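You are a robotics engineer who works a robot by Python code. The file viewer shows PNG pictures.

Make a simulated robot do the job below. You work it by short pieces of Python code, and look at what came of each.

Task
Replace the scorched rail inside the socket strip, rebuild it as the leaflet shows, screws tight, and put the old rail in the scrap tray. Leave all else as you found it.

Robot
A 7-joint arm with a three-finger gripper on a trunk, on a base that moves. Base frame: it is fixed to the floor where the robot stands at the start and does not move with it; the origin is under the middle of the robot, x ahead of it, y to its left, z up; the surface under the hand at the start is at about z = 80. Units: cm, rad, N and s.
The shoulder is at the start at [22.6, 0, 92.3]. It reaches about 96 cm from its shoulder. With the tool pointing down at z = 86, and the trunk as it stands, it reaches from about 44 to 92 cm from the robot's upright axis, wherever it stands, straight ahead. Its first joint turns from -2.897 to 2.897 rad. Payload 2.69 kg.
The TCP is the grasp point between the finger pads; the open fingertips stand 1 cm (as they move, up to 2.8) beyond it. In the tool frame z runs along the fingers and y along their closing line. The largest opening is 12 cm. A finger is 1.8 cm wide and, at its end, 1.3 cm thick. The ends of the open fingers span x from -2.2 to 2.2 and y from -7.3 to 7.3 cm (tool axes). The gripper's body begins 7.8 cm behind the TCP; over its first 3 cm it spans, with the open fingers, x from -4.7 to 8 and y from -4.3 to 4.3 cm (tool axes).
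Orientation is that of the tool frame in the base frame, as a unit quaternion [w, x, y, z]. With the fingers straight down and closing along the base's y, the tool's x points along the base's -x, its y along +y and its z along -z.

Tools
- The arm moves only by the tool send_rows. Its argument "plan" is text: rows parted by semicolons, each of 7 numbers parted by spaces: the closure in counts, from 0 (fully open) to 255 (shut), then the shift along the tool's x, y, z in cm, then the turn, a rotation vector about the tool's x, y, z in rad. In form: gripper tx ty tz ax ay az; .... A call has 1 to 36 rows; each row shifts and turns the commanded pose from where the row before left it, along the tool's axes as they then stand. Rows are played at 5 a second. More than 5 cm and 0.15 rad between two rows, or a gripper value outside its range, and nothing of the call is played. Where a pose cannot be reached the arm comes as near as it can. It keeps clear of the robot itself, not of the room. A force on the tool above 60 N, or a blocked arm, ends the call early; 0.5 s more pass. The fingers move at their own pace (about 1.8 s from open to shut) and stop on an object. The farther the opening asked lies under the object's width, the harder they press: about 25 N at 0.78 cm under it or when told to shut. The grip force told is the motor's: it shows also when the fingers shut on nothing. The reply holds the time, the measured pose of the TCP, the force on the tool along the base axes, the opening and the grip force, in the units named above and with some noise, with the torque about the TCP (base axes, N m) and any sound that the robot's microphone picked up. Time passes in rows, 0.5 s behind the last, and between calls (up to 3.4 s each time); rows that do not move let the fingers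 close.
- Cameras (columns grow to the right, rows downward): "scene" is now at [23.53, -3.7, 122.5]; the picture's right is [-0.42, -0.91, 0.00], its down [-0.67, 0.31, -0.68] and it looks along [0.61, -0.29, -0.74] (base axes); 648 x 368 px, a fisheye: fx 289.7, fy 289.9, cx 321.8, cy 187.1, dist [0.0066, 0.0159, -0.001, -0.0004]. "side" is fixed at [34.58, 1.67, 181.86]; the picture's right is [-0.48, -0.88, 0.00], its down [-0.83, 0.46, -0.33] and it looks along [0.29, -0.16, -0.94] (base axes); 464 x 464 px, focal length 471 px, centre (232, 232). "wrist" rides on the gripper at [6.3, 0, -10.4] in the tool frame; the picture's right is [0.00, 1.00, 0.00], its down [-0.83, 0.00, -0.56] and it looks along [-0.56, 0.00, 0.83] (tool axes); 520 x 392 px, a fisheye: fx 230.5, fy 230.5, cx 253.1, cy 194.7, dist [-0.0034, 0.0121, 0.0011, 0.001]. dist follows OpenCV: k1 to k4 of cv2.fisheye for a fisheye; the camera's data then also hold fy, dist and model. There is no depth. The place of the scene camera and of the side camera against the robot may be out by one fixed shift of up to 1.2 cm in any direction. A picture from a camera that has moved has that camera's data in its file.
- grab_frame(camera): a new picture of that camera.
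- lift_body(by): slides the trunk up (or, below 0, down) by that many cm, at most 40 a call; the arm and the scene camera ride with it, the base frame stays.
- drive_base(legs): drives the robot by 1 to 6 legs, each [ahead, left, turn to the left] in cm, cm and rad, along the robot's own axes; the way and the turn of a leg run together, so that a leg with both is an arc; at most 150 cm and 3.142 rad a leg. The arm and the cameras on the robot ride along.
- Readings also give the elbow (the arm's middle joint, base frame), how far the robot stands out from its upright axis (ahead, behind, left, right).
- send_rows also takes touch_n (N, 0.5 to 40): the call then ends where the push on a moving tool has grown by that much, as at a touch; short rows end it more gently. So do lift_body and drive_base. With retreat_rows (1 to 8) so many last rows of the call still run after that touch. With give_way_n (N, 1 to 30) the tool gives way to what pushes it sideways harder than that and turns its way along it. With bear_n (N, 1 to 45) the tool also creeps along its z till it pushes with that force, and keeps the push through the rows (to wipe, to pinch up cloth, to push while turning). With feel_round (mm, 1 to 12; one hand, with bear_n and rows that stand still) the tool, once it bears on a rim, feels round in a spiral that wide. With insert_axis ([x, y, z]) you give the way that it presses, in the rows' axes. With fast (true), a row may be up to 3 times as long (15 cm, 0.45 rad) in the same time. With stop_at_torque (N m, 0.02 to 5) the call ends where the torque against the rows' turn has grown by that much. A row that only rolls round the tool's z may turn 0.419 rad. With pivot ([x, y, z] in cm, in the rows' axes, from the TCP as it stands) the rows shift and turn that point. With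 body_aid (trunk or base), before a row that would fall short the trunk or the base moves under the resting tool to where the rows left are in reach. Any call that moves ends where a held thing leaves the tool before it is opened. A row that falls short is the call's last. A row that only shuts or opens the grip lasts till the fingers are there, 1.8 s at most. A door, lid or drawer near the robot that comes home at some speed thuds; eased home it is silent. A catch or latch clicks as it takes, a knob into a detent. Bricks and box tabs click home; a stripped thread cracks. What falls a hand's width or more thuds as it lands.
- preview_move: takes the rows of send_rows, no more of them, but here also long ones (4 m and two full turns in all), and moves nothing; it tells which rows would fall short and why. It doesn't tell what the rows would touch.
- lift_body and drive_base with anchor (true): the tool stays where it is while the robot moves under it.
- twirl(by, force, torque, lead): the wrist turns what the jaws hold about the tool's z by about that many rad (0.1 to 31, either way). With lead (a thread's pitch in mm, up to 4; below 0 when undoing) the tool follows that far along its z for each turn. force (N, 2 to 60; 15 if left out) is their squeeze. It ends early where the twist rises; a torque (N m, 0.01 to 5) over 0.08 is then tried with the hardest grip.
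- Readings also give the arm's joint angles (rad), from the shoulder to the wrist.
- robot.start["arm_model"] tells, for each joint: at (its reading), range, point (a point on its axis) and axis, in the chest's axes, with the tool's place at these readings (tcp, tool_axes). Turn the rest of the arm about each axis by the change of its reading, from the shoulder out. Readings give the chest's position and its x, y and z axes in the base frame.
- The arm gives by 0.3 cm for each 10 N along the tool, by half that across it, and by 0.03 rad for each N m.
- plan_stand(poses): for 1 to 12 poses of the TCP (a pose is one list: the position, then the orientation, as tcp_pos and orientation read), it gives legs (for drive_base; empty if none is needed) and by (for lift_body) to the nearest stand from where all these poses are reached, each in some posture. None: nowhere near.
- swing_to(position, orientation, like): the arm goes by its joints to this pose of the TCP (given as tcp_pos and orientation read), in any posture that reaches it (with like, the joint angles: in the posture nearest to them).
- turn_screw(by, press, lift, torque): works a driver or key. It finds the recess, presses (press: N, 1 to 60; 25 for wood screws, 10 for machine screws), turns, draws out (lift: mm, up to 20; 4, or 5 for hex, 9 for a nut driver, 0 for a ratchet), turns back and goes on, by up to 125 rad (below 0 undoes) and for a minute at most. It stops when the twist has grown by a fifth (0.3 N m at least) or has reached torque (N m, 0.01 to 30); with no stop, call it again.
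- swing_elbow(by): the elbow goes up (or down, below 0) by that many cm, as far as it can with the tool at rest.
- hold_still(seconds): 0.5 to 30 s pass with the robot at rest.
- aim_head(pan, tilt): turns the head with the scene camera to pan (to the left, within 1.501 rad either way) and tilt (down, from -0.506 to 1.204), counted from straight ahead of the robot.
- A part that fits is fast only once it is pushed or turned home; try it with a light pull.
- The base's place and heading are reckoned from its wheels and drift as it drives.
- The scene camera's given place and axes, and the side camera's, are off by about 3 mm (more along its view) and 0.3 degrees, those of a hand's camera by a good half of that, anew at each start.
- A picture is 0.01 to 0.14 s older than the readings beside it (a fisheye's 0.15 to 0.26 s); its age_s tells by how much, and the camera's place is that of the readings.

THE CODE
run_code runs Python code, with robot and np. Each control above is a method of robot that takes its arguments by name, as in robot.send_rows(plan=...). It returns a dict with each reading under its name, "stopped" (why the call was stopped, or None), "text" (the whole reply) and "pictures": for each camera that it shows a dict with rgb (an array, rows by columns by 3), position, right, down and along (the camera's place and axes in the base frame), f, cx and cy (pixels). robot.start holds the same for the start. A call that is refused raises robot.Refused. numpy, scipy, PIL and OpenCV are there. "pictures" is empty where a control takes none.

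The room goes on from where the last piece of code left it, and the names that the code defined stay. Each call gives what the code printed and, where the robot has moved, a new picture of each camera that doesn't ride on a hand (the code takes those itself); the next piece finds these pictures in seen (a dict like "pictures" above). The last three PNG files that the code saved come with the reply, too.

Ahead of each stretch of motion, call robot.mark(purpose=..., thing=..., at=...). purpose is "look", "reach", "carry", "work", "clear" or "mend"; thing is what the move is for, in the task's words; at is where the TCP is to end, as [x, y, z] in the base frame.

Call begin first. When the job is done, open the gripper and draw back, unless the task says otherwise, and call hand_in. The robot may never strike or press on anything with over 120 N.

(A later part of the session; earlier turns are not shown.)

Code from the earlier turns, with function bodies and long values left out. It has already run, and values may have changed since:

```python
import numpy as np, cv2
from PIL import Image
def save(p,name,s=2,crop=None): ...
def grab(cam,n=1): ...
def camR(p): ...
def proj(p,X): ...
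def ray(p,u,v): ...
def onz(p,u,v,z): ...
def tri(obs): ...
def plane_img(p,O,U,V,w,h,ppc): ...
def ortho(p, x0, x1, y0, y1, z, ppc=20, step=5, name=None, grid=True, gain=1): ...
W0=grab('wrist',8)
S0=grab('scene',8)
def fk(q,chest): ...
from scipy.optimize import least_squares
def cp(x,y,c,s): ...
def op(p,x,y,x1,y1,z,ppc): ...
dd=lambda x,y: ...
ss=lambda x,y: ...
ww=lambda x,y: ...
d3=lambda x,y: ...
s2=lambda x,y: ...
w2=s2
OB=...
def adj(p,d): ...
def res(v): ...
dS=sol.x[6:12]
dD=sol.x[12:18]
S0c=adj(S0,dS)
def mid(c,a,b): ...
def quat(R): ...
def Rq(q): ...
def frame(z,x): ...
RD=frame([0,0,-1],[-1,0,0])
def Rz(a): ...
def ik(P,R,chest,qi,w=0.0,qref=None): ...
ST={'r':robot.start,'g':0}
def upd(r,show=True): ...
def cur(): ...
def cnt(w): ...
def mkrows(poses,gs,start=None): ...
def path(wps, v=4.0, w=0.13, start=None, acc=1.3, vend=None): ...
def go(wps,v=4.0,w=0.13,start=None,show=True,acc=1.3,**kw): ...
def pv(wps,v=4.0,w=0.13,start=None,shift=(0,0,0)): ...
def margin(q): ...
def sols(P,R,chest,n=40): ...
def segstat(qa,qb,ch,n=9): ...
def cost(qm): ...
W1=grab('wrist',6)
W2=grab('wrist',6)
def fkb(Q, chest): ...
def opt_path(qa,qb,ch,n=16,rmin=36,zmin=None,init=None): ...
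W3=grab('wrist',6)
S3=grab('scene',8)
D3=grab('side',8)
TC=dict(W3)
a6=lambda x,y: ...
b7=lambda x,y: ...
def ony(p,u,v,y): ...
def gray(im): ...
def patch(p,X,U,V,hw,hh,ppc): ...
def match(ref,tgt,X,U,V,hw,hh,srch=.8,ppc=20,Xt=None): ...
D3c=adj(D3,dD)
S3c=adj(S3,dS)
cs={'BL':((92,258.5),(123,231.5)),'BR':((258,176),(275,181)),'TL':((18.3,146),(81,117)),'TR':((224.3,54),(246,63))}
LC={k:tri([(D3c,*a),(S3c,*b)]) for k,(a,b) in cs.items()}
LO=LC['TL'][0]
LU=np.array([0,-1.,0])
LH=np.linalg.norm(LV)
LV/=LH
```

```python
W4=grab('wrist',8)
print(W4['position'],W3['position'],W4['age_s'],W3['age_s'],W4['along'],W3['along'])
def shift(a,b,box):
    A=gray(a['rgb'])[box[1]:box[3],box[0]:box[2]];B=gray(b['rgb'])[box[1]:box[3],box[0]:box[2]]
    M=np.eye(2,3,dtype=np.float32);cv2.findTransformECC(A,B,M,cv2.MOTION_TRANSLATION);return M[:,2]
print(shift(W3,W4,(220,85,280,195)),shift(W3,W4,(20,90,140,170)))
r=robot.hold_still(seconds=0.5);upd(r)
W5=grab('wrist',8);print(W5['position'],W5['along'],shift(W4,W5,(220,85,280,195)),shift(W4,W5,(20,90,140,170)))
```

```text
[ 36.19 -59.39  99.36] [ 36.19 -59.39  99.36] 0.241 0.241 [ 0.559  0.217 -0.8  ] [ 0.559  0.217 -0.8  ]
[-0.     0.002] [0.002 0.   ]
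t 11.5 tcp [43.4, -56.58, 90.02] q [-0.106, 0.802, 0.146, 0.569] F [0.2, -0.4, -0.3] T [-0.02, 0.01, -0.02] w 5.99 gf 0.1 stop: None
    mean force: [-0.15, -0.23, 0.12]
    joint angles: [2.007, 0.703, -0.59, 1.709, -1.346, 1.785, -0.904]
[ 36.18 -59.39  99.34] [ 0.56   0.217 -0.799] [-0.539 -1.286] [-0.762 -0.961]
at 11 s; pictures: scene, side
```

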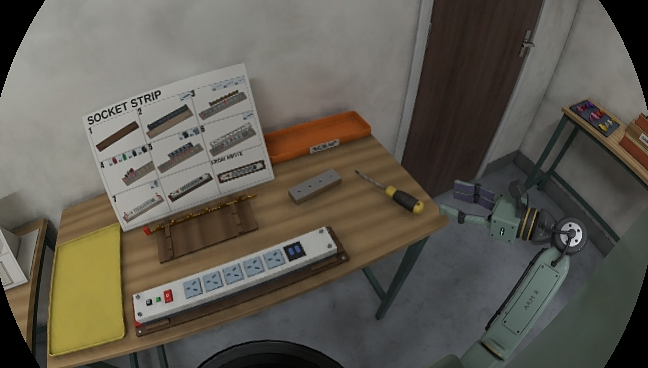

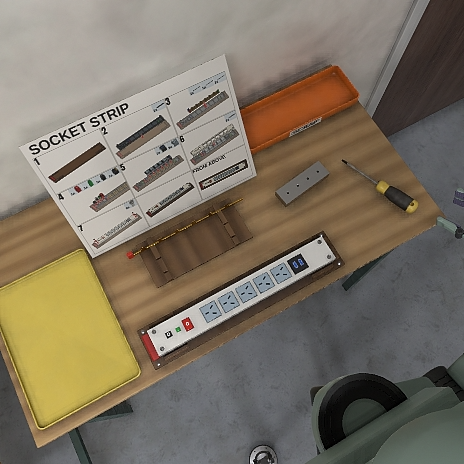

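```python
P_,R_=cur();print('mount now',R_.T@(W5['position']-P_),(camR(W5)@R_).round(4))
print('mount start',RD.T@(W0['position']-robot.start['tcp_pos']),(camR(W0)@RD).round(4))
S5=grab('scene',8);S5c=adj(S5,dS)
VIEWS={'W0':W0,'W1':W1,'W2':W2,'W5':W5,'S0':S0,'S5':S5,'D':D3}
APX={'W0':W0,'W1':adj(W1,np.array([0,.85,0,0,0,0])),'W2':W2,'W5':W5,'S0':S0c,'S5':S5c,'D':D3c}
OBS={}
def addobs(k,v,uv,s=.25): OBS.setdefault(k,{})[v]=(np.array(uv,float),s)
UX=np.array([0,-1.,0]);VX=np.array([-1.,0,0])
# strip top
for i,y in enumerate([7.3,2.9,-2.4,-6.55,-10.7,-14.9,-19.1,-23.3]):
    X=np.array([50.6,y,84.65]);addobs('m%d'%i,'W0',proj(W0,X))
    for v in ('W1','W2','S0','S5','D','W5'):
        if v=='W5' and i<6: continue
        Y,c=match(W0,APX[v],X,UX,VX,1.3,1.3,.9)
        if c>.7: addobs('m%d'%i,v,proj(APX[v],Y),.25 if v!='W5' else .6)
# leaflet
vis={'W0':lambda a,b:a>19 and b>13,'W1':lambda a,b:a>21 and b>13,'W2':lambda a,b:a>22 and b>4,'W5':lambda a,b:b>12,'S0':lambda a,b:a<14 or b>23,'S5':lambda a,b:True}
for i,(a,b) in enumerate([(4,2),(12,2),(18,2),(7,7.5),(21,7.5),(36,7.5),(6,13),(11.5,13),(25,13),(8,17),(22,17),(32,17),(38,16),(4,26),(11,24),(18,25.5),(25,24.5),(31,25.3),(38.5,25.3),(32,21.3)]):
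    X=LO+LU*a+LV*b;addobs('l%d'%i,'D',proj(D3c,X))
    for v in vis:
        if not vis[v](a,b): continue
        Y,c=match(D3c,APX[v],X,LU,LV,2.6,1.6,1.3,10)
        if c>.8: addobs('l%d'%i,v,proj(APX[v],Y),.3)
for k,o in OB.items():
    if k in ('tip','sA','sB','jA','jB','h4','h3','h2','tc','hh','sC','sD','rackR','tag'):
        for v,uv in zip(('W0','S0','D'),o):
            if uv is not None: addobs(k,v,uv,.45)
s5=np.array([-.6,-1.15])
for k,u2,u5 in (('tc',b7(133,187),a6(1030,1043)),('tip',b7(597,862),a6(791,83)),('hh',b7(271,336),a6(760,498)),('h4',b7(804,864),w2(530,203)),('h1',b7(1098,810),w2(418,204)),('sA',b7(1095,168),w2(218,316)),('sB',b7(1098,322),w2(263,277)),('jA',b7(1023,104),w2(242,393))):
    addobs(k,'W2',u2,.45);addobs(k,'W5',np.array(u5)+s5,.45)
OBS={k:o for k,o in OBS.items() if len(o)>=2}
print({v:sum(v in o for o in OBS.values()) for v in VIEWS})
def hand(p,h):
    # correction h given in the camera's own axes
    M=camR(p);return adj(p,np.r_[M.T@h[:3],M.T@h[3:]])
keys=list(OBS);X0=np.array([tri([(APX[v],*o[0]) for v,o in OBS[k].items()])[0] for k in keys])
vn=list(VIEWS);idx={v:[i for i,k in enumerate(keys) if v in OBS[k]] for v in vn}
UVs={v:np.array([OBS[keys[i]][v][0] for i in idx[v]]) for v in vn};SG={v:np.array([OBS[keys[i]][v][1] for i in idx[v]]) for v in vn}
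def cams_of(x):
    h=x[:6];odo=np.array([x[6],x[7],0,0,0,x[8]]);sc=x[9:15];sd=x[15:21];pvw=x[21:45].reshape(4,6)
    def od(p):
        q=adj(p,odo);q['position']=q['position']+np.cross([0,0,x[8]],p['position']);return q
    C={v:adj(hand(VIEWS[v],h),pvw[i]) for i,v in enumerate(('W0','W1','W2','W5'))}
    C['W0']=od(C['W0']);C['S0']=od(adj(S0,sc));C['S5']=adj(S5,sc);C['D']=adj(D3,sd);return C
pri=np.r_[[.2]*3,[.003]*3,.3,.3,.003,[.7]*3,[.005]*3,[.7]*3,[.005]*3,[.02]*3,[.0005]*3,.3,1,.1,[.003]*3,.2,.2,.5,[.003]*3,[.02]*3,[.0005]*3]
def res(x):
    C=cams_of(x);X=x[45:].reshape(-1,3)
    return np.concatenate([((proj(C[v],X[idx[v]])-UVs[v])/SG[v][:,None]).ravel() for v in vn]+[x[:45]/pri])
sol=least_squares(res,np.r_[np.zeros(45),X0.ravel()],loss='soft_l1',x_scale=np.r_[pri,np.ones(X0.size)*.3],max_nfev=40)
x=sol.x;cov=np.linalg.inv(sol.jac.T@sol.jac);sd_=np.sqrt(np.diag(cov))
print('rms',np.std(sol.fun));print('hand',x[:6].round(4),sd_[:6].round(4),'\nodo',x[6:9],'\nscene',x[9:15],'\nside',x[15:21]);print(x[21:45].reshape(4,6))
for k,X,s_ in zip(keys,x[45:].reshape(-1,3),sd_[45:].reshape(-1,3)):
    if k[0]!='l': print(k,X,s_.round(2))
```

```text
mount now [  6.245   0.028 -10.387] [[ 0.004  1.     0.003]
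 [-0.831  0.005 -0.557]
 [-0.557 -0.001  0.831]]
mount start [  6.12  -0.12 -10.45] [[ 0.003  1.     0.001]
 [-0.831  0.003 -0.557]
 [-0.557  0.001  0.831]]
{'W0': 26, 'W1': 15, 'W2': 23, 'W5': 20, 'S0': 32, 'S5': 28, 'D': 41}
rms 0.676635960532713
hand [ 0.073  0.227 -0.001 -0.003  0.002 -0.   ] [0.089 0.105 0.189 0.001 0.001 0.002] 
odo [-0.04  -0.072  0.   ] 
scene [-0.334 -0.387  0.182  0.003  0.001 -0.003] 
side [-0.293  0.019 -0.62   0.002  0.002  0.003]
[[ 0.    -0.    -0.001 -0.    -0.     0.   ]
 [ 0.032  0.866  0.043 -0.    -0.001 -0.001]
 [ 0.018  0.043  0.24  -0.    -0.     0.   ]
 [-0.    -0.    -0.     0.     0.    -0.   ]]
m0 [50.789  7.44  84.676] [0.16 0.22 0.2 ]
m1 [50.81   2.994 84.726] [0.16 0.2  0.2 ]
m2 [50.798 -2.401 84.967] [0.15 0.18 0.19]
m3 [50.804 -6.531 84.967] [0.15 0.16 0.19]
m4 [ 50.813 -10.654  84.954] [0.14 0.14 0.19]
m5 [ 50.823 -14.828  84.939] [0.14 0.13 0.19]
m6 [ 50.837 -19.008  84.937] [0.13 0.11 0.2 ]
m7 [ 50.84  -23.182  84.95 ] [0.13 0.1  0.2 ]
tip [ 68.332 -46.72   80.929] [0.18 0.07 0.22]
sB [ 52.805 -29.762  84.763] [0.14 0.08 0.2 ]
sA [ 49.008 -29.773  84.76 ] [0.13 0.09 0.2 ]
jA [ 47.099 -32.038  81.243] [0.13 0.08 0.21]
jB [ 54.591 -32.179  81.156] [0.18 0.3  0.6 ]
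h4 [ 68.089 -39.465  82.394] [0.18 0.08 0.21]
h3 [ 67.579 -36.483  82.301] [0.24 0.16 0.32]
h2 [ 67.204 -33.555  82.216] [0.24 0.15 0.32]
tc [ 44.504 -59.852  80.298] [0.13 0.1  0.24]
hh [ 50.504 -53.22   83.468] [0.13 0.08 0.21]
sC [48.841  9.788 84.679] [0.17 0.25 0.23]
sD [52.584  9.758 84.763] [0.18 0.24 0.23]
tag [70.78   7.335 82.395] [0.27 0.23 0.29]
rackR [ 61.729 -18.395  80.78 ] [0.21 0.13 0.32]
h1 [ 66.668 -30.595  82.299] [0.2  0.1  0.23]
at 11 s; pictures: none, as the robot has not moved
```

```python
HC=x[:6].copy();SCc=x[9:15].copy();SDc=x[15:21].copy();C=cams_of(x);PTS=dict(zip(keys,x[45:].reshape(-1,3)))
a6s=lambda x_,y_:tuple(np.array(a6(x_,y_))+s5)
E={'rear':{'W0':(ww(753,715),ww(875,693)),'S0':(ss(1030,372),ss(993,455)),'D':(dd(1118,535),dd(1040,638)),'W2':(b7(250,375),b7(345,316)),'W5':(a6s(684,530),a6s(872,530))},
'front':{'W0':(ww(708,583),ww(800,558)),'S0':(ss(874,303),ss(848,374)),'D':(dd(898,412),dd(846,490)),'W2':(b7(360,540),b7(428,494)),'W5':(a6s(724,322),a6s(840,318))}}
AXP={}
for nm,e in E.items():
    ms={v:mid(C[v],*o) for v,o in e.items()}
    X,r=tri([(C[v],*m[0]) for v,m in ms.items()]);AXP[nm]=X
    print(nm,X,r,np.round([2*np.sin(m[1])*np.linalg.norm(X-C[v]['position']) for v,m in ms.items()],2))
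ax=PTS['tip']-AXP['rear'];print(np.linalg.norm(ax));ax/=np.linalg.norm(ax);print(ax,np.degrees(np.arctan2(ax[1],ax[0])))
print('end',onz(C['D'],*dd(1130,626),82.15),onz(C['W2'],*b7(272,293),82.15))
for c in ((400,822),(700,925),(1020,1041)): print(onz(C['W5'],*a6s(*c),80.35))
def wcam(n=6): return hand(grab('wrist',n),HC)
def scam(n=4): return adj(grab('scene',n),SCc)
def dcam(n=4): return adj(grab('side',n),SDc)
```

```text
rear [ 50.96  -53.254  82.129] [array([-0.5,  0.3]), array([0.4, 0.1]), array([-0.7, -0.3]), array([0.1, 0. ]), array([-0.6,  1.1])] [3.23 3.01 3.15 3.19 3.19]
front [ 56.514 -51.051  81.888] [array([-0.3,  0.4]), array([-0.2, -0.6]), array([-0.1, -0.1]), array([-0.2, -0.1]), array([-1.1,  1.8])] [2.55 2.57 2.33 2.39 2.33]
18.598618441252093
[ 0.934  0.351 -0.065] 20.611398005547358
end [ 49.326 -53.844  82.15 ] [ 49.265 -53.897  82.15 ]
[ 44.432 -49.186  80.35 ]
[ 44.566 -54.541  80.35 ]
[ 44.442 -59.699  80.35 ]
at 11 s; pictures: none, as the robot has not moved
```

```python
Pend=AXP['rear']-ax*1.75
Rg=frame(ax,[0,0,1])@Rz(-0.10)
print(Rg[:,1])
if Rg[2,1]<0: Rg=frame(ax,[0,0,1])@Rz(0.10)
Pg=Pend+ax*0.45+Rg[:,0]*0.58
print(Pg,'lowest finger corner',Pg+Rg@[-2.2,1.6,2.7],'body corner',Pg+Rg@[-2.8,4.3,-7.8])
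robot.mark(purpose='reach',thing='screwdriver',at=[float(v) for v in Pg])
g2=cnt(4.8)
r=go([(Pg-ax*3.5+[0,0,2.0],Rg,g2),(Pg-ax*.6+[0,0,.6],Rg,g2)],v=2.5)
r=go([(Pg,Rg,g2)],v=.4,touch_n=4)
upd(robot.hold_still(seconds=.5),False)
W6=wcam();save(W6,'w.png',4,(100,60,420,320));save(scam(),'s.png',8,(360,150,520,270))
print(ST['r']['text'])
```

```text
[ 0.356 -0.929  0.1  ]
[ 49.76  -53.643  82.789] lowest finger corner [ 52.797 -54.437  80.59 ] body corner [ 43.937 -60.703  80.94 ]
t 13.6 tcp [49.08, -53.67, 83.33] q [-0.086, 0.711, 0.165, 0.678] F [0.0, -0.7, 0.4] T [0.0, 0.02, 0.02] w 4.78 gf 0.1 stop: None
    joint angles: [1.857, 0.421, -0.482, 1.691, -1.37, 1.686, -1.19]
    joints allow a turn about the tool's z of: [4.189, -1.745]
t 15.0 tcp [49.85, -53.68, 82.73] q [-0.09, 0.71, 0.167, 0.678] F [0.8, 0.7, -0.2] T [-0.01, 0.05, 0.02] w 4.78 gf 0.1 stop: None
    joint angles: [1.845, 0.419, -0.485, 1.674, -1.372, 1.681, -1.206]
    joints allow a turn about the tool's z of: [4.189, -1.745]
time_s: 15.5
tcp_pos: [49.87, -53.67, 82.74]
orientation: [-0.089, 0.71, 0.167, 0.678]
wrist_force: [-0.7, -0.6, -0.5]
mean force: [-0.38, 0.04, -0.17]
torque: [-0.01, 0.02, -0.02]
gripper_width: 4.78
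grip_force: 0.1
joint angles: [1.845, 0.419, -0.485, 1.676, -1.374, 1.679, -1.204]
elbow: [19.65, -29.45, 71.12]
trunk travel left (down, up): [-60.5, 0.8]
robot x, y, heading: [-0.18, -12.35, 0.0]
stands out: [53.8, 30.6, 30.6, 55.8]
chest position: [12.64, -12.2, 102.81]
chest axes: [[1.0, 0.0004, 0.0], [-0.0004, 1.0, 0.0], [0.0, 0.0, 1.0]]
head pan, tilt: [-0.436, 0.826]
at 16 s; pictures: scene, side, w.png, s.png
```

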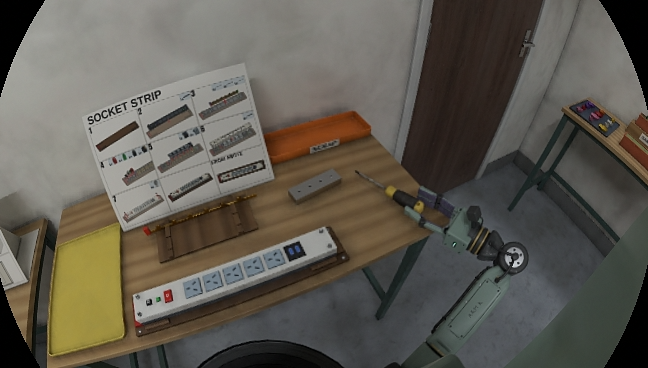

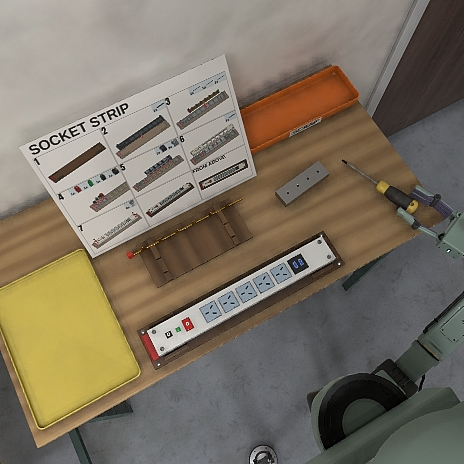

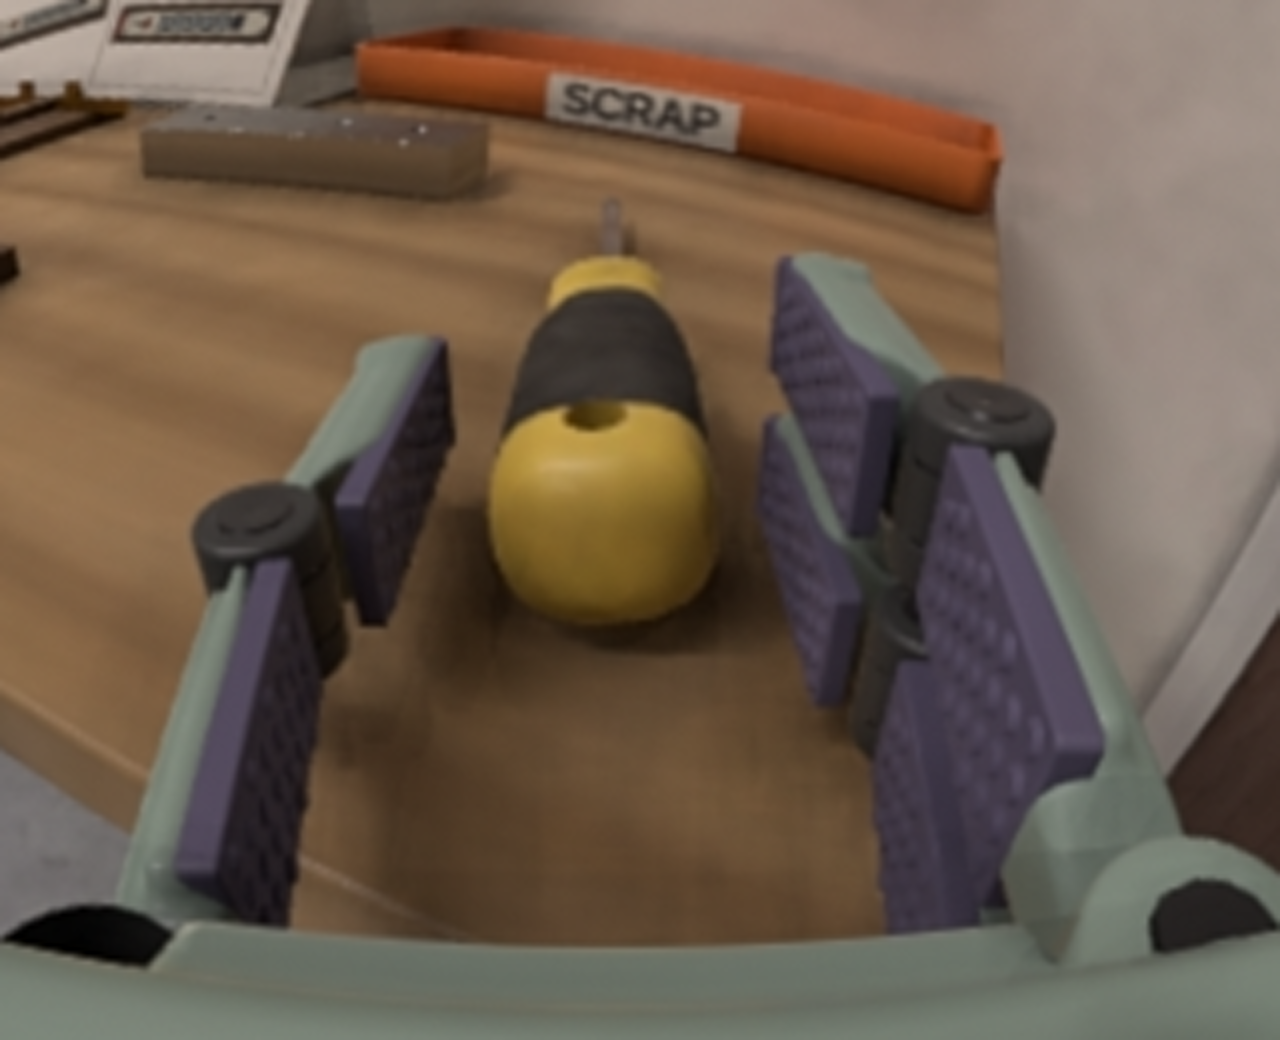

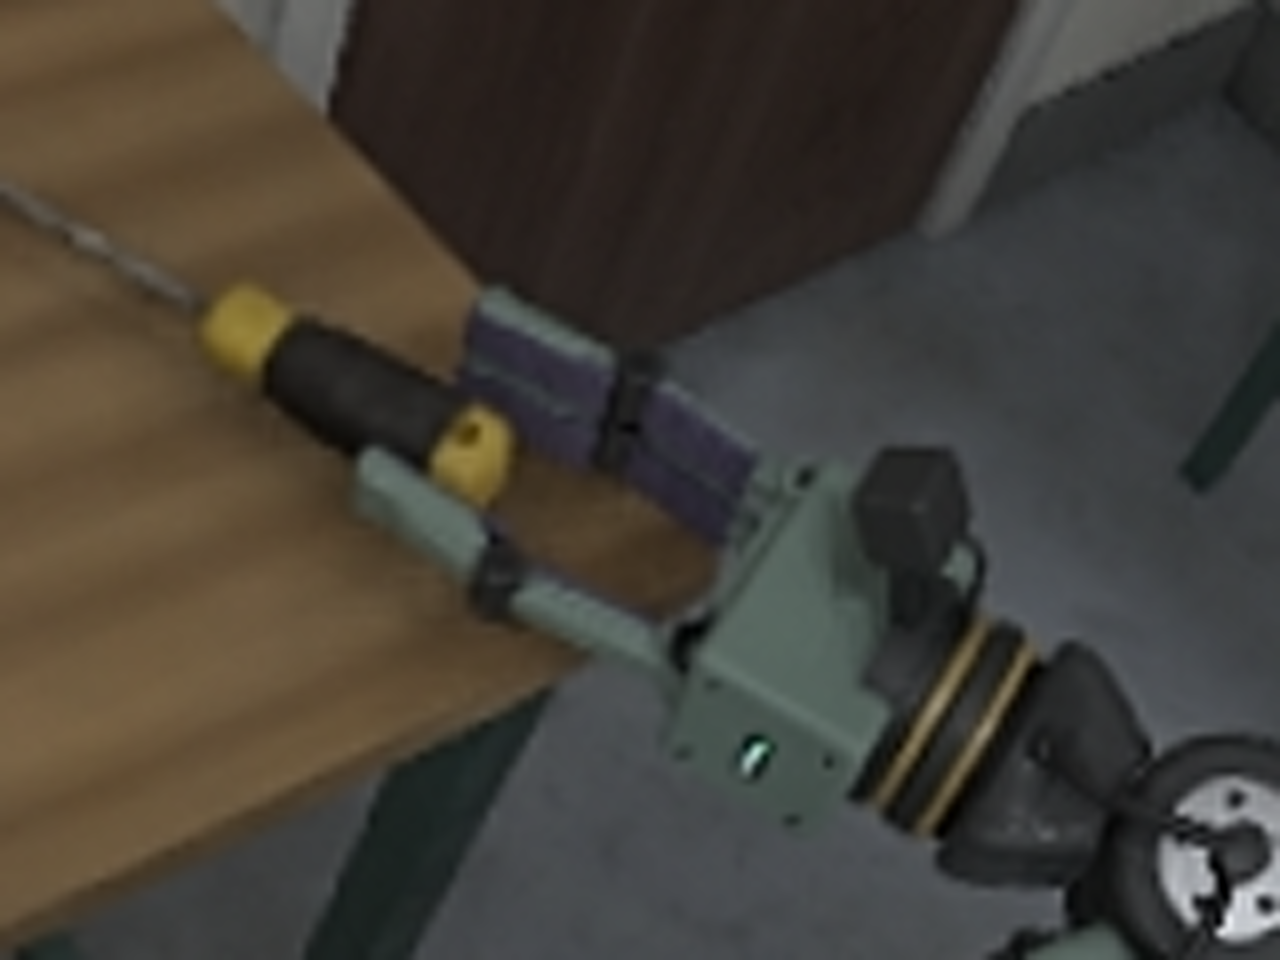

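```python
def grip(g,n=1,show=True):
    ST['g']=g;return upd(robot.send_rows(plan='; '.join(['%d 0 0 0 0 0 0'%g]*n)),show)
P_,R_=cur();eh=R_.T@(Pend-P_);print('end in hand',eh)
eh[1]=0
ax2=np.array([.998,0,-.06]);R2=frame(ax2,[0,0,1]);Pend2=np.array([39.95,-52.5,82.2])
Pset=Pend2-R2@eh
Pdeep=Pend2+ax2*1.6
pv([(P_+[-1,-.2,.5],R_),(Pset+[1,0,.5],R2),(Pset,R2),(Pdeep,R2)],v=2,w=.08)
robot.mark(purpose='reach',thing='screwdriver',at=[float(v) for v in P_])
grip(255,2)
W7=wcam();save(W7,'w0.png',4,(100,60,420,320))
P_,R_=cur()
if 2.6<ST['r']['gripper_width']<3.6:
    robot.mark(purpose='carry',thing='screwdriver',at=[float(v) for v in Pset])
    go([(P_+[-1,-.2,.5],R_),(Pset+[1,0,.5],R2),(Pset+[0,0,.1],R2)],v=2,w=.08)
    upd(robot.hold_still(seconds=.5))
    W8=wcam();S8=scam();D8=dcam();save(W8,'w.png',4,(100,60,420,320));save(S8,'s.png',8,(360,170,520,290))
print(Pset)
```

```text
end in hand [-0.531 -0.06  -0.547]
10 rows: every row is in reach
t 16.7 tcp [49.87, -53.67, 82.74] q [-0.091, 0.71, 0.168, 0.678] F [0.0, 0.7, -0.2] T [-0.03, 0.03, -0.02] w 3.25 gf 24.8 stop: None
    mean force: [0.02, -0.03, 0.05]
    joint angles: [1.845, 0.419, -0.485, 1.674, -1.372, 1.679, -1.206]
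    joints allow a turn about the tool's z of: [4.189, -1.745]
t 18.8 tcp [40.36, -52.6, 82.85] q [-0.002, 0.727, 0.001, 0.686] F [0.0, -0.3, 0.0] T [0.03, 0.08, 0.01] w 3.25 gf 24.5 stop: None
    joint angles: [2.037, 0.154, -0.354, 1.998, -1.511, 1.674, -1.0]
    joints allow a turn about the tool's z of: [4.014, -1.92]
t 19.3 tcp [40.45, -52.46, 82.81] q [0.0, 0.728, -0.001, 0.685] F [-0.8, 0.0, -0.2] T [0.02, 0.05, -0.01] w 3.25 gf 24.8 stop: None
    mean force: [-0.35, -0.67, -0.92]
    joint angles: [2.037, 0.15, -0.354, 2.005, -1.517, 1.67, -0.998]
[ 40.527 -52.5    82.697]
at 19 s; pictures: scene, side, w0.png, w.png, s.png
```

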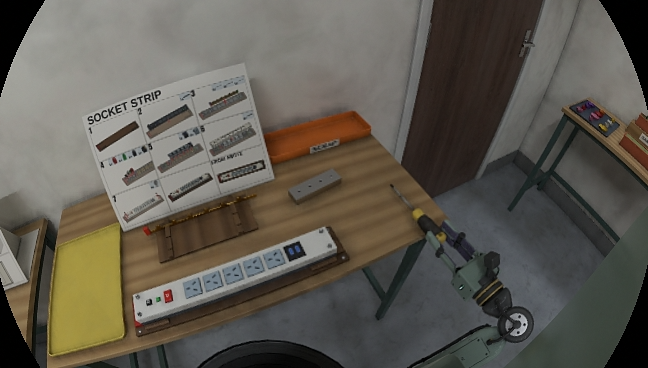

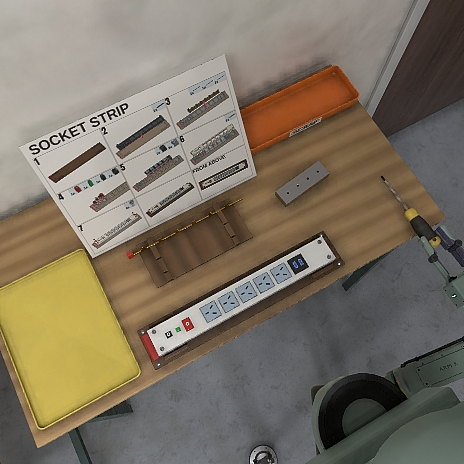

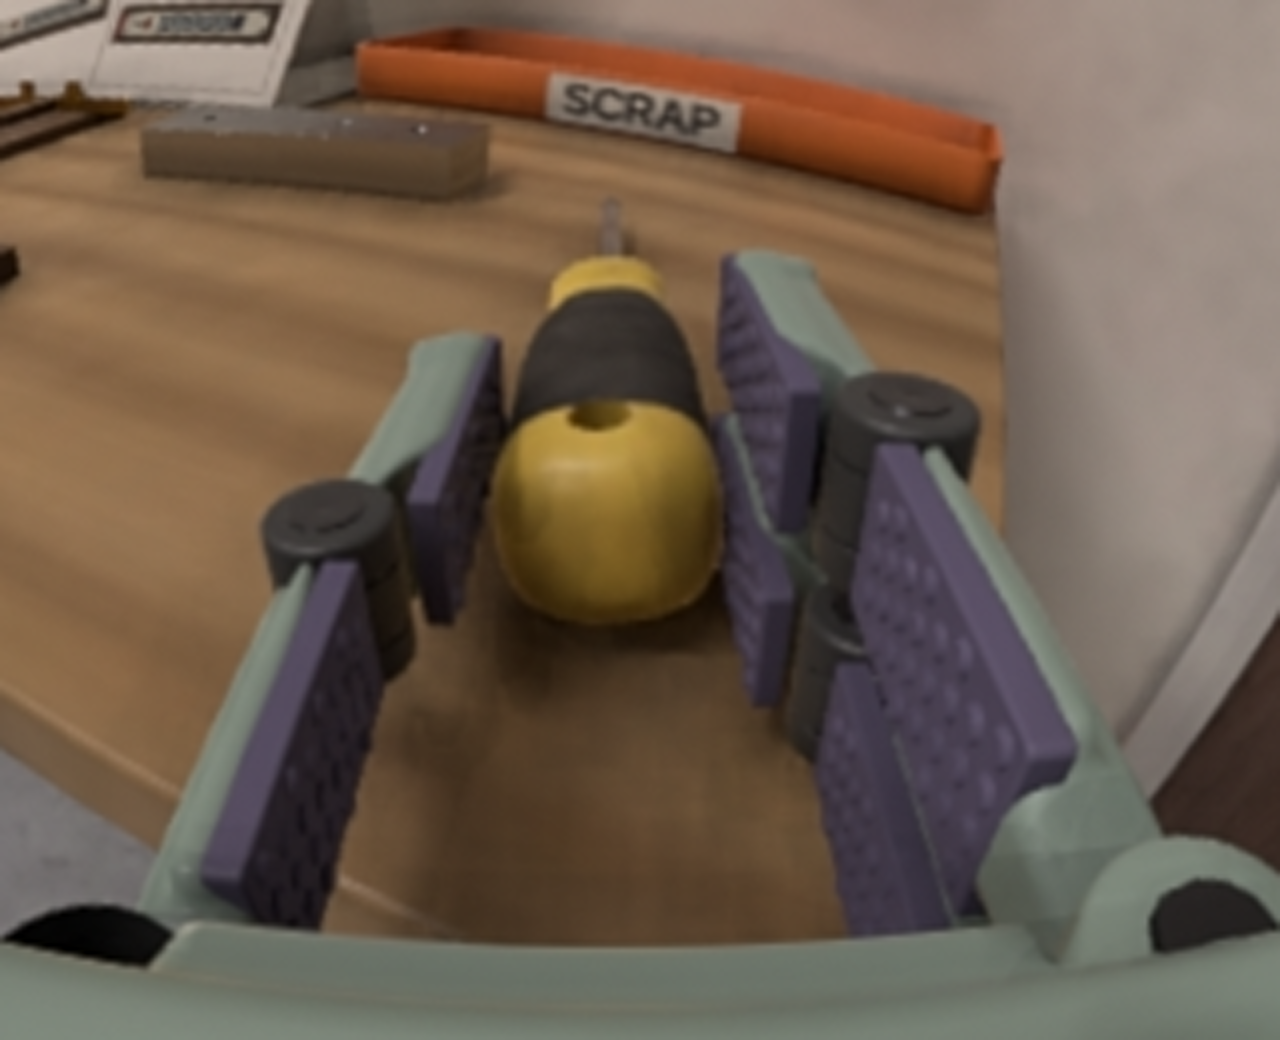

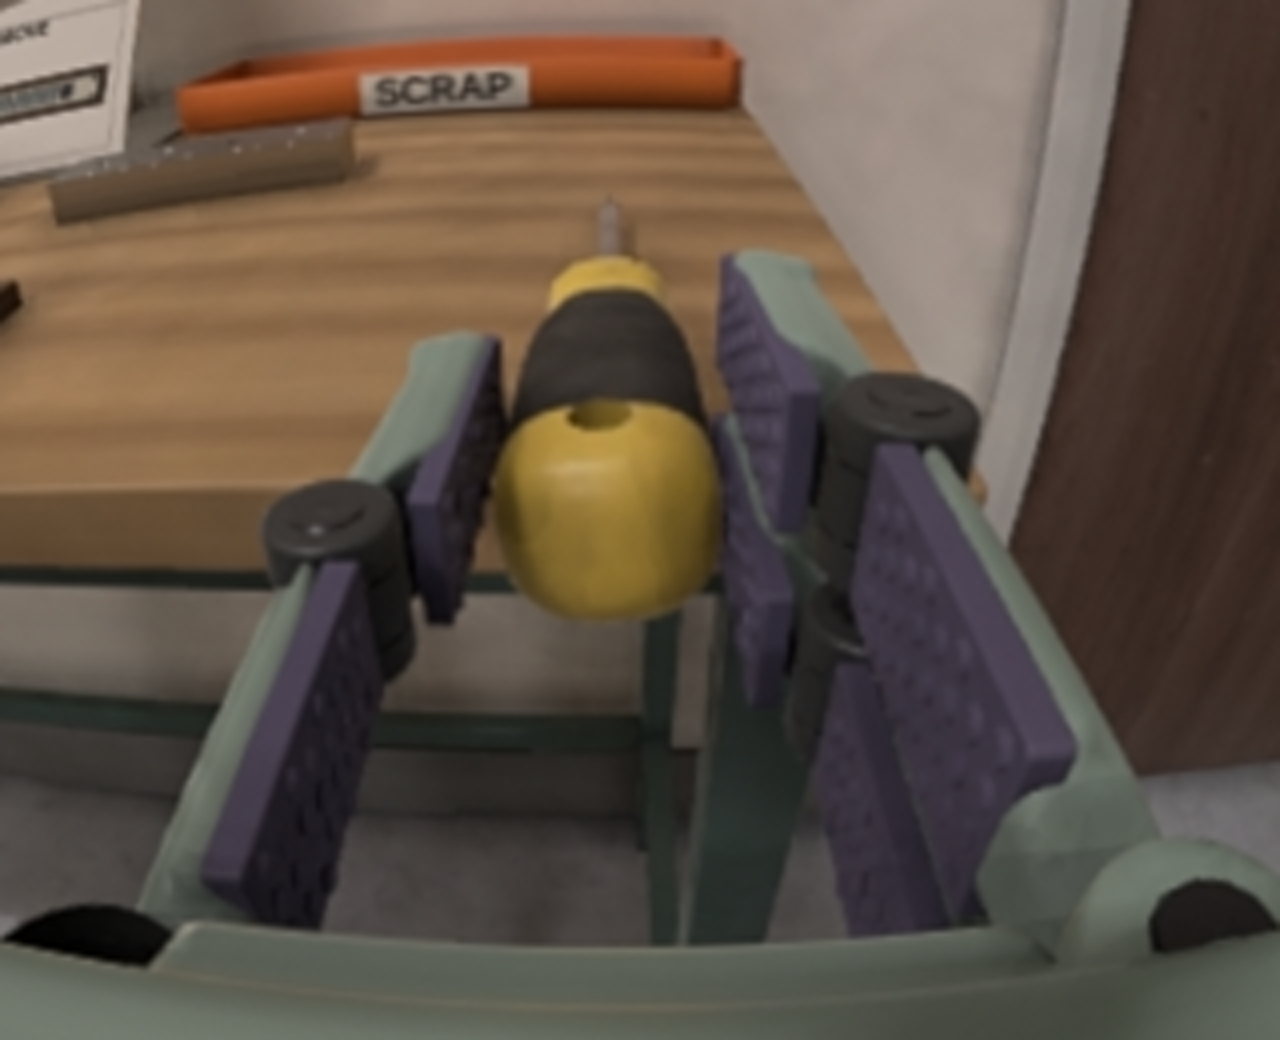

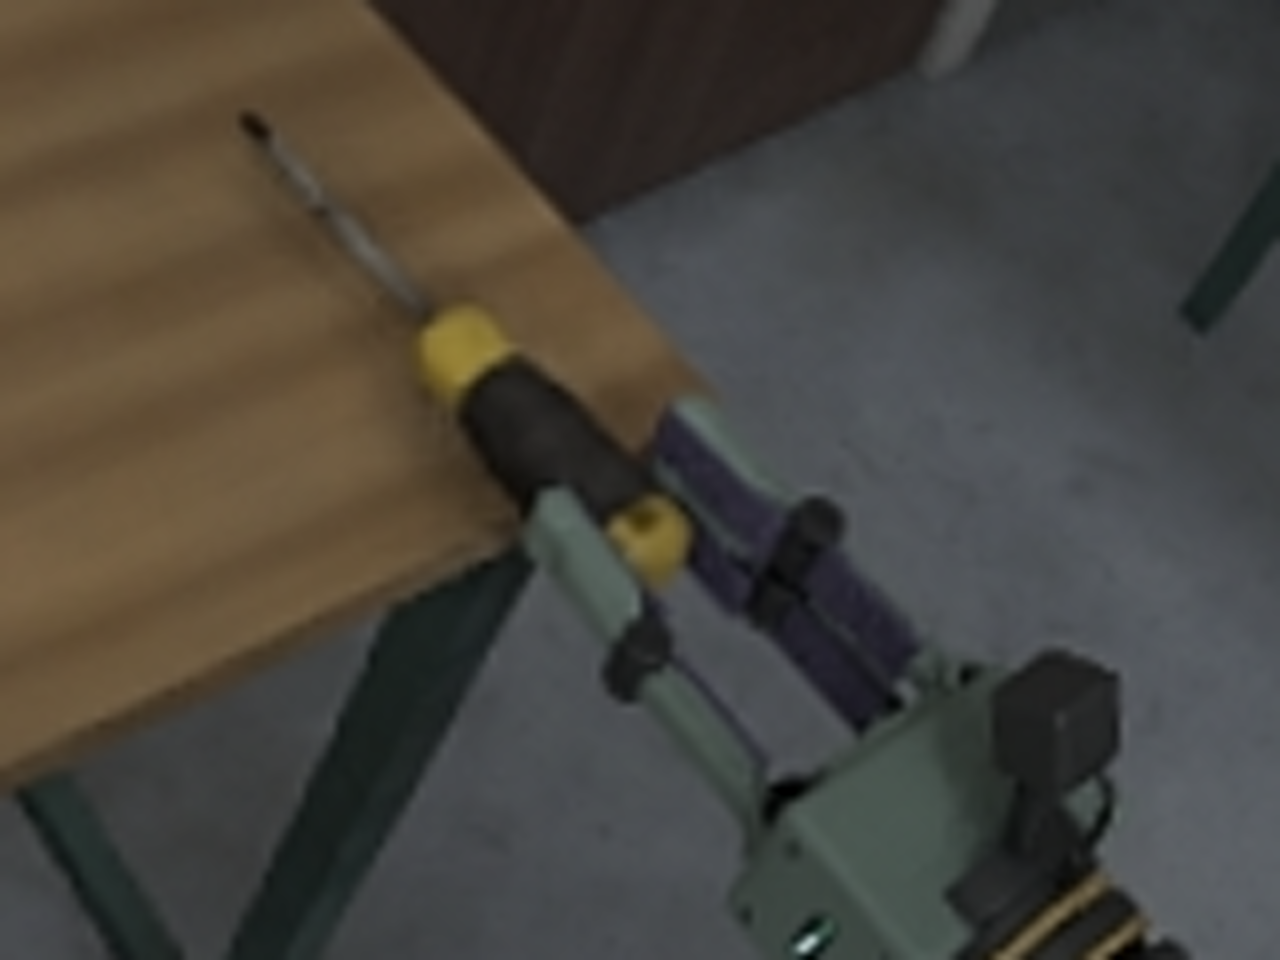

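```python
c4=lambda x_,y_:cp(x_,y_,(100,60),4)
print([onz(W8,*c4(*c),80.35) for c in ((20,493),(250,486))])
robot.mark(purpose='reach',thing='screwdriver',at=[float(v) for v in Pdeep])
P_,R_=cur()
go([(P_+[0,0,-.1],R_,255)],v=.3,show=False)
grip(cnt(4.1),2)
P_,R_=cur()
Pdeep=np.array([41.5,-52.48,82.11])
go([(Pdeep,R2)],v=.45,touch_n=4)
W9=wcam();save(W9,'w0.png',4,(100,60,420,320))
grip(255,2)
W10=wcam();S10=scam();D10=dcam();save(W10,'w.png',4,(100,60,420,320));save(S10,'s.png',8,(360,170,520,290))
Pdrv,Rdrv=cur()
```

```text
[array([ 44.018, -40.379,  80.35 ]), array([ 44.118, -45.805,  80.35 ])]
t 20.6 tcp [40.53, -52.57, 82.74] q [0.001, 0.729, -0.002, 0.685] F [0.0, 0.4, -0.8] T [0.0, 0.02, 0.0] w 4.08 gf 0.2 stop: None
    mean force: [0.16, 0.0, -0.11]
    joint angles: [2.037, 0.148, -0.354, 2.005, -1.518, 1.67, -1.0]
    joints allow a turn about the tool's z of: [4.014, -1.92]
t 22.1 tcp [41.52, -52.39, 82.13] q [0.0, 0.726, 0.001, 0.688] F [0.0, -0.3, 0.2] T [0.01, 0.02, -0.03] w 4.08 gf 0.1 stop: None
    joint angles: [2.021, 0.14, -0.363, 1.993, -1.525, 1.653, -1.025]
    joints allow a turn about the tool's z of: [4.014, -1.92]
t 23.0 tcp [41.51, -52.39, 82.14] q [0.0, 0.726, 0.001, 0.688] F [-0.3, 0.3, 0.3] T [-0.02, -0.02, -0.01] w 3.36 gf 25.2 stop: None
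    mean force: [0.07, 0.05, 0.05]
    joint angles: [2.021, 0.138, -0.361, 1.993, -1.525, 1.653, -1.025]
    joints allow a turn about the tool's z of: [4.014, -1.92]
at 23 s; pictures: scene, side, w0.png, w.png, s.png
```

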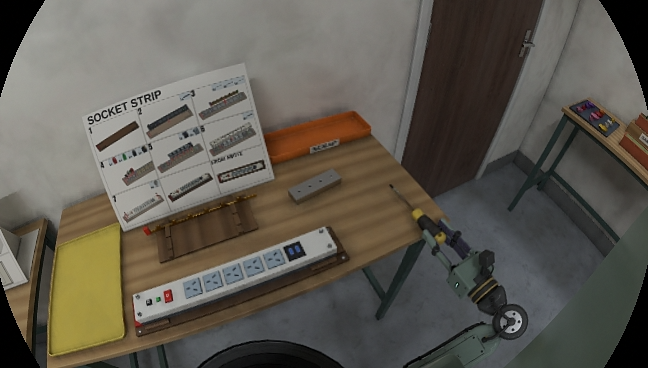

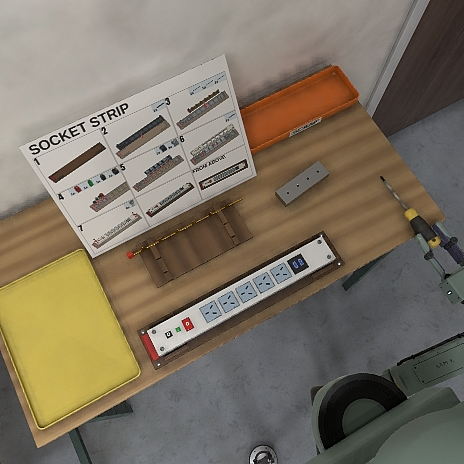

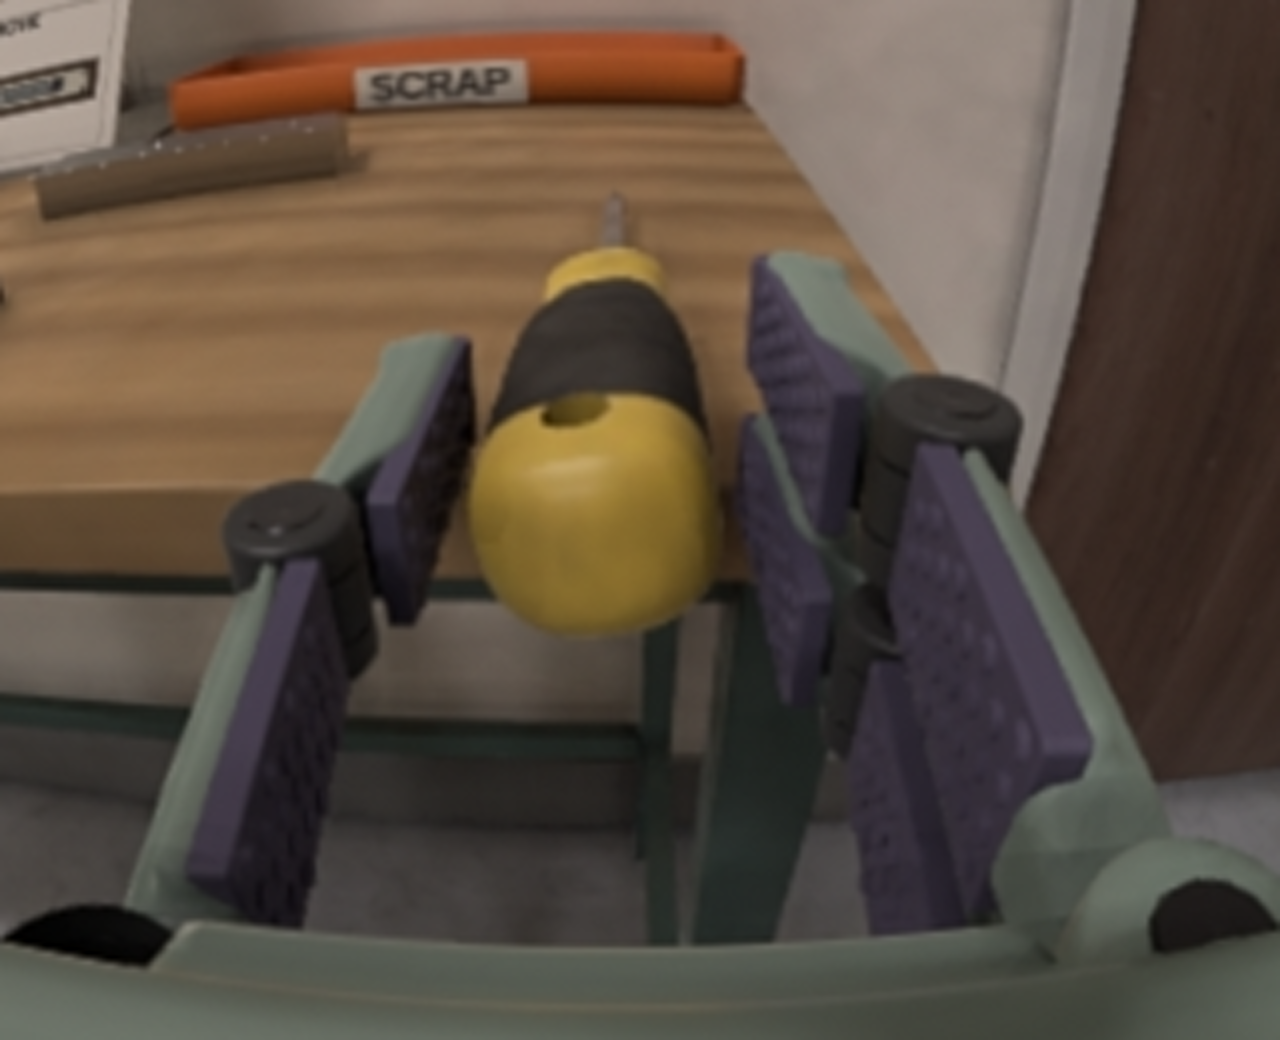

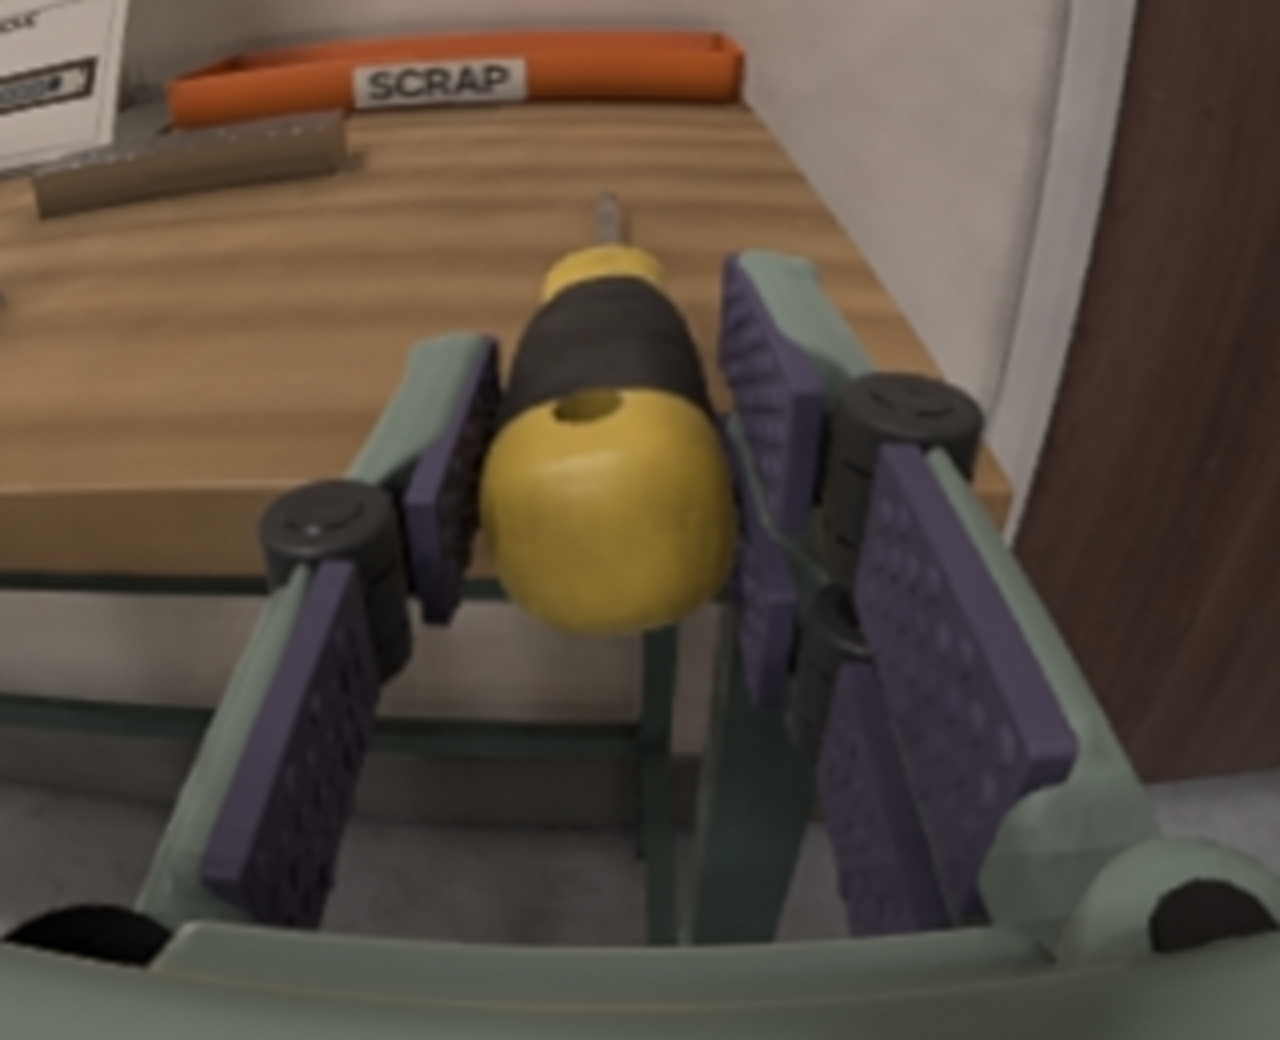

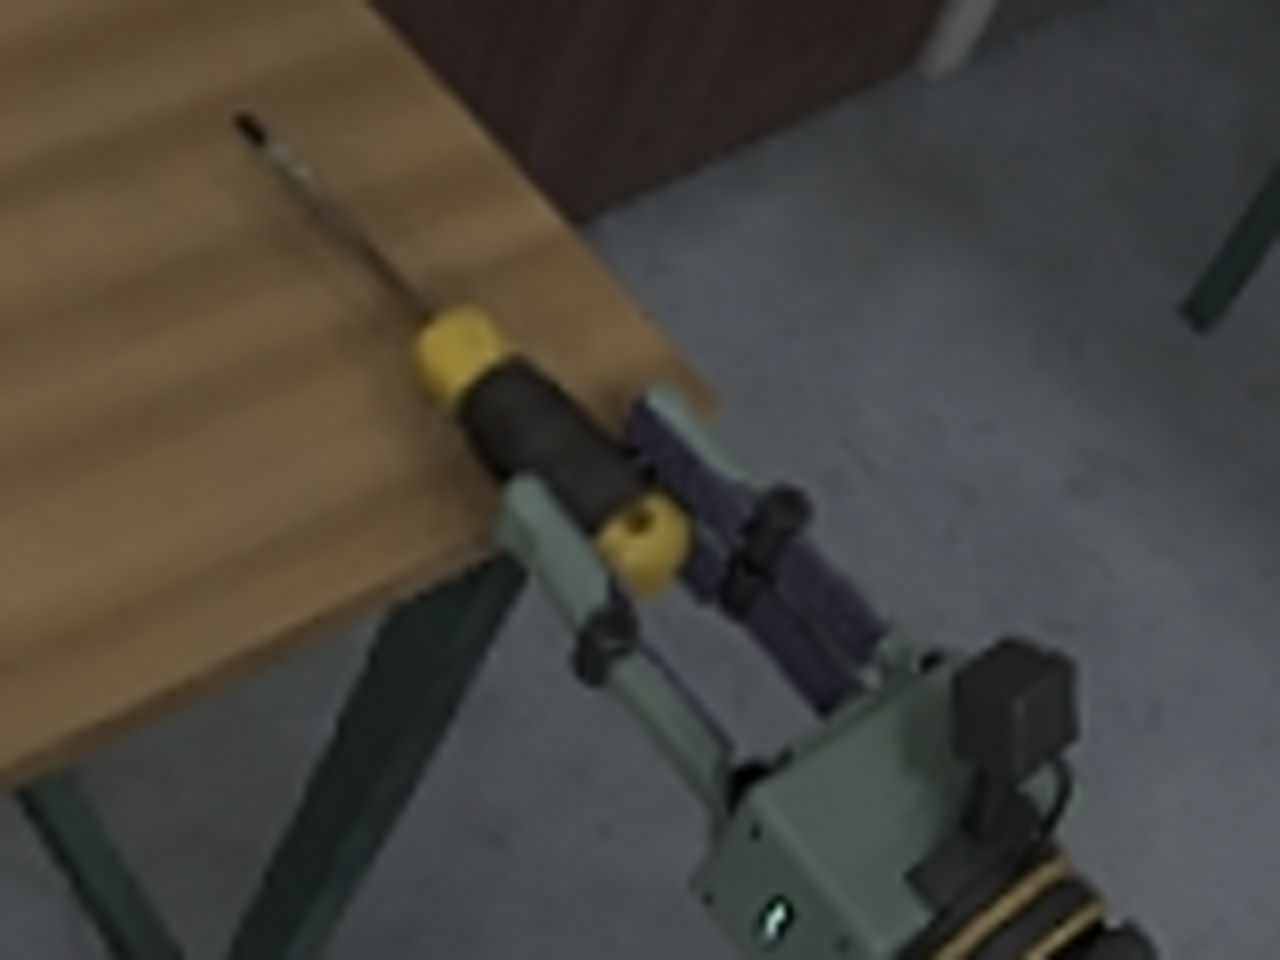

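```python
save(D10,'d.png',10,(365,160,464,260))
s8=lambda x_,y_:cp(x_,y_,(360,170),8)
X,rr=tri([(W10,*c4(607,191)),(S10,*s8(238,115))]);print(X,rr,Rdrv.T@(X-Pdrv))
def in_tool(p,P,R):
    q=dict(p);q['position']=R.T@(p['position']-P)
    for k in ['right','down','along']: q[k]=R.T@p[k]
    return q
for W in (W6,W8,W10):
    pass
TCs=[]
for W,(P_,R_) in ((W10,(Pdrv,Rdrv)),):
    t_=in_tool(W,P_,R_);print(t_['position'],camR(t_).round(4))
qn=np.array(ST['r']['joint angles']);ch=np.array(ST['r']['chest position'])
for yaw in (0,.6,1.2,1.57,-.6):
    Rs=frame([0,0,-1],[np.cos(yaw),np.sin(yaw),0])
    out=[]
    for s_,qi in (('sA',[1.8,1.9,-1,2.18,-.9,1.8,.5]),('sC',[.5,1.96,-1.07,2.11,-.97,1.75,1.7])):
        q,e=ik(PTS[s_]+[0,0,19.5],Rs,ch,np.array(qi));out.append((q.round(2),round(e,2)))
    print(yaw,out)
```

```text
[ 60.534 -52.46   80.734] [array([-0.,  0.]), array([ 0., -0.])] [-0.382  0.096 19.072]
[  6.017   0.309 -10.426] [[ 0.006  1.     0.001]
 [-0.83   0.006 -0.558]
 [-0.558  0.003  0.83 ]]
0 [(array([ 1.81,  1.94, -0.99,  2.15, -0.93,  1.8 ,  0.53]), np.float64(0.0)), (array([ 0.51,  1.99, -1.06,  2.09, -0.95,  1.76,  1.75]), np.float64(0.0))]
0.6 [(array([ 1.72,  1.81, -0.94,  2.15, -0.99,  1.93,  0.02]), np.float64(0.0)), (array([ 0.43,  1.87, -1.01,  2.09, -1.01,  1.87,  1.23]), np.float64(0.0))]
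1.2 [(array([ 1.66,  1.74, -0.9 ,  2.15, -1.02,  2.01, -0.52]), np.float64(0.0)), (array([ 0.36,  1.76, -0.95,  2.09, -1.06,  1.98,  0.7 ]), np.float64(0.0))]
1.57 [(array([ 1.66,  1.74, -0.9 ,  2.15, -1.02,  2.01, -0.89]), np.float64(0.0)), (array([ 0.34,  1.74, -0.94,  2.09, -1.07,  2.01,  0.34]), np.float64(0.0))]
-0.6 [(array([ 1.91,  2.08, -1.04,  2.15, -0.86,  1.67,  1.03]), np.float64(0.0)), (array([ 0.59,  2.13, -1.12,  2.09, -0.87,  1.63,  2.25]), np.float64(0.0))]
at 23 s; pictures: d.png
```

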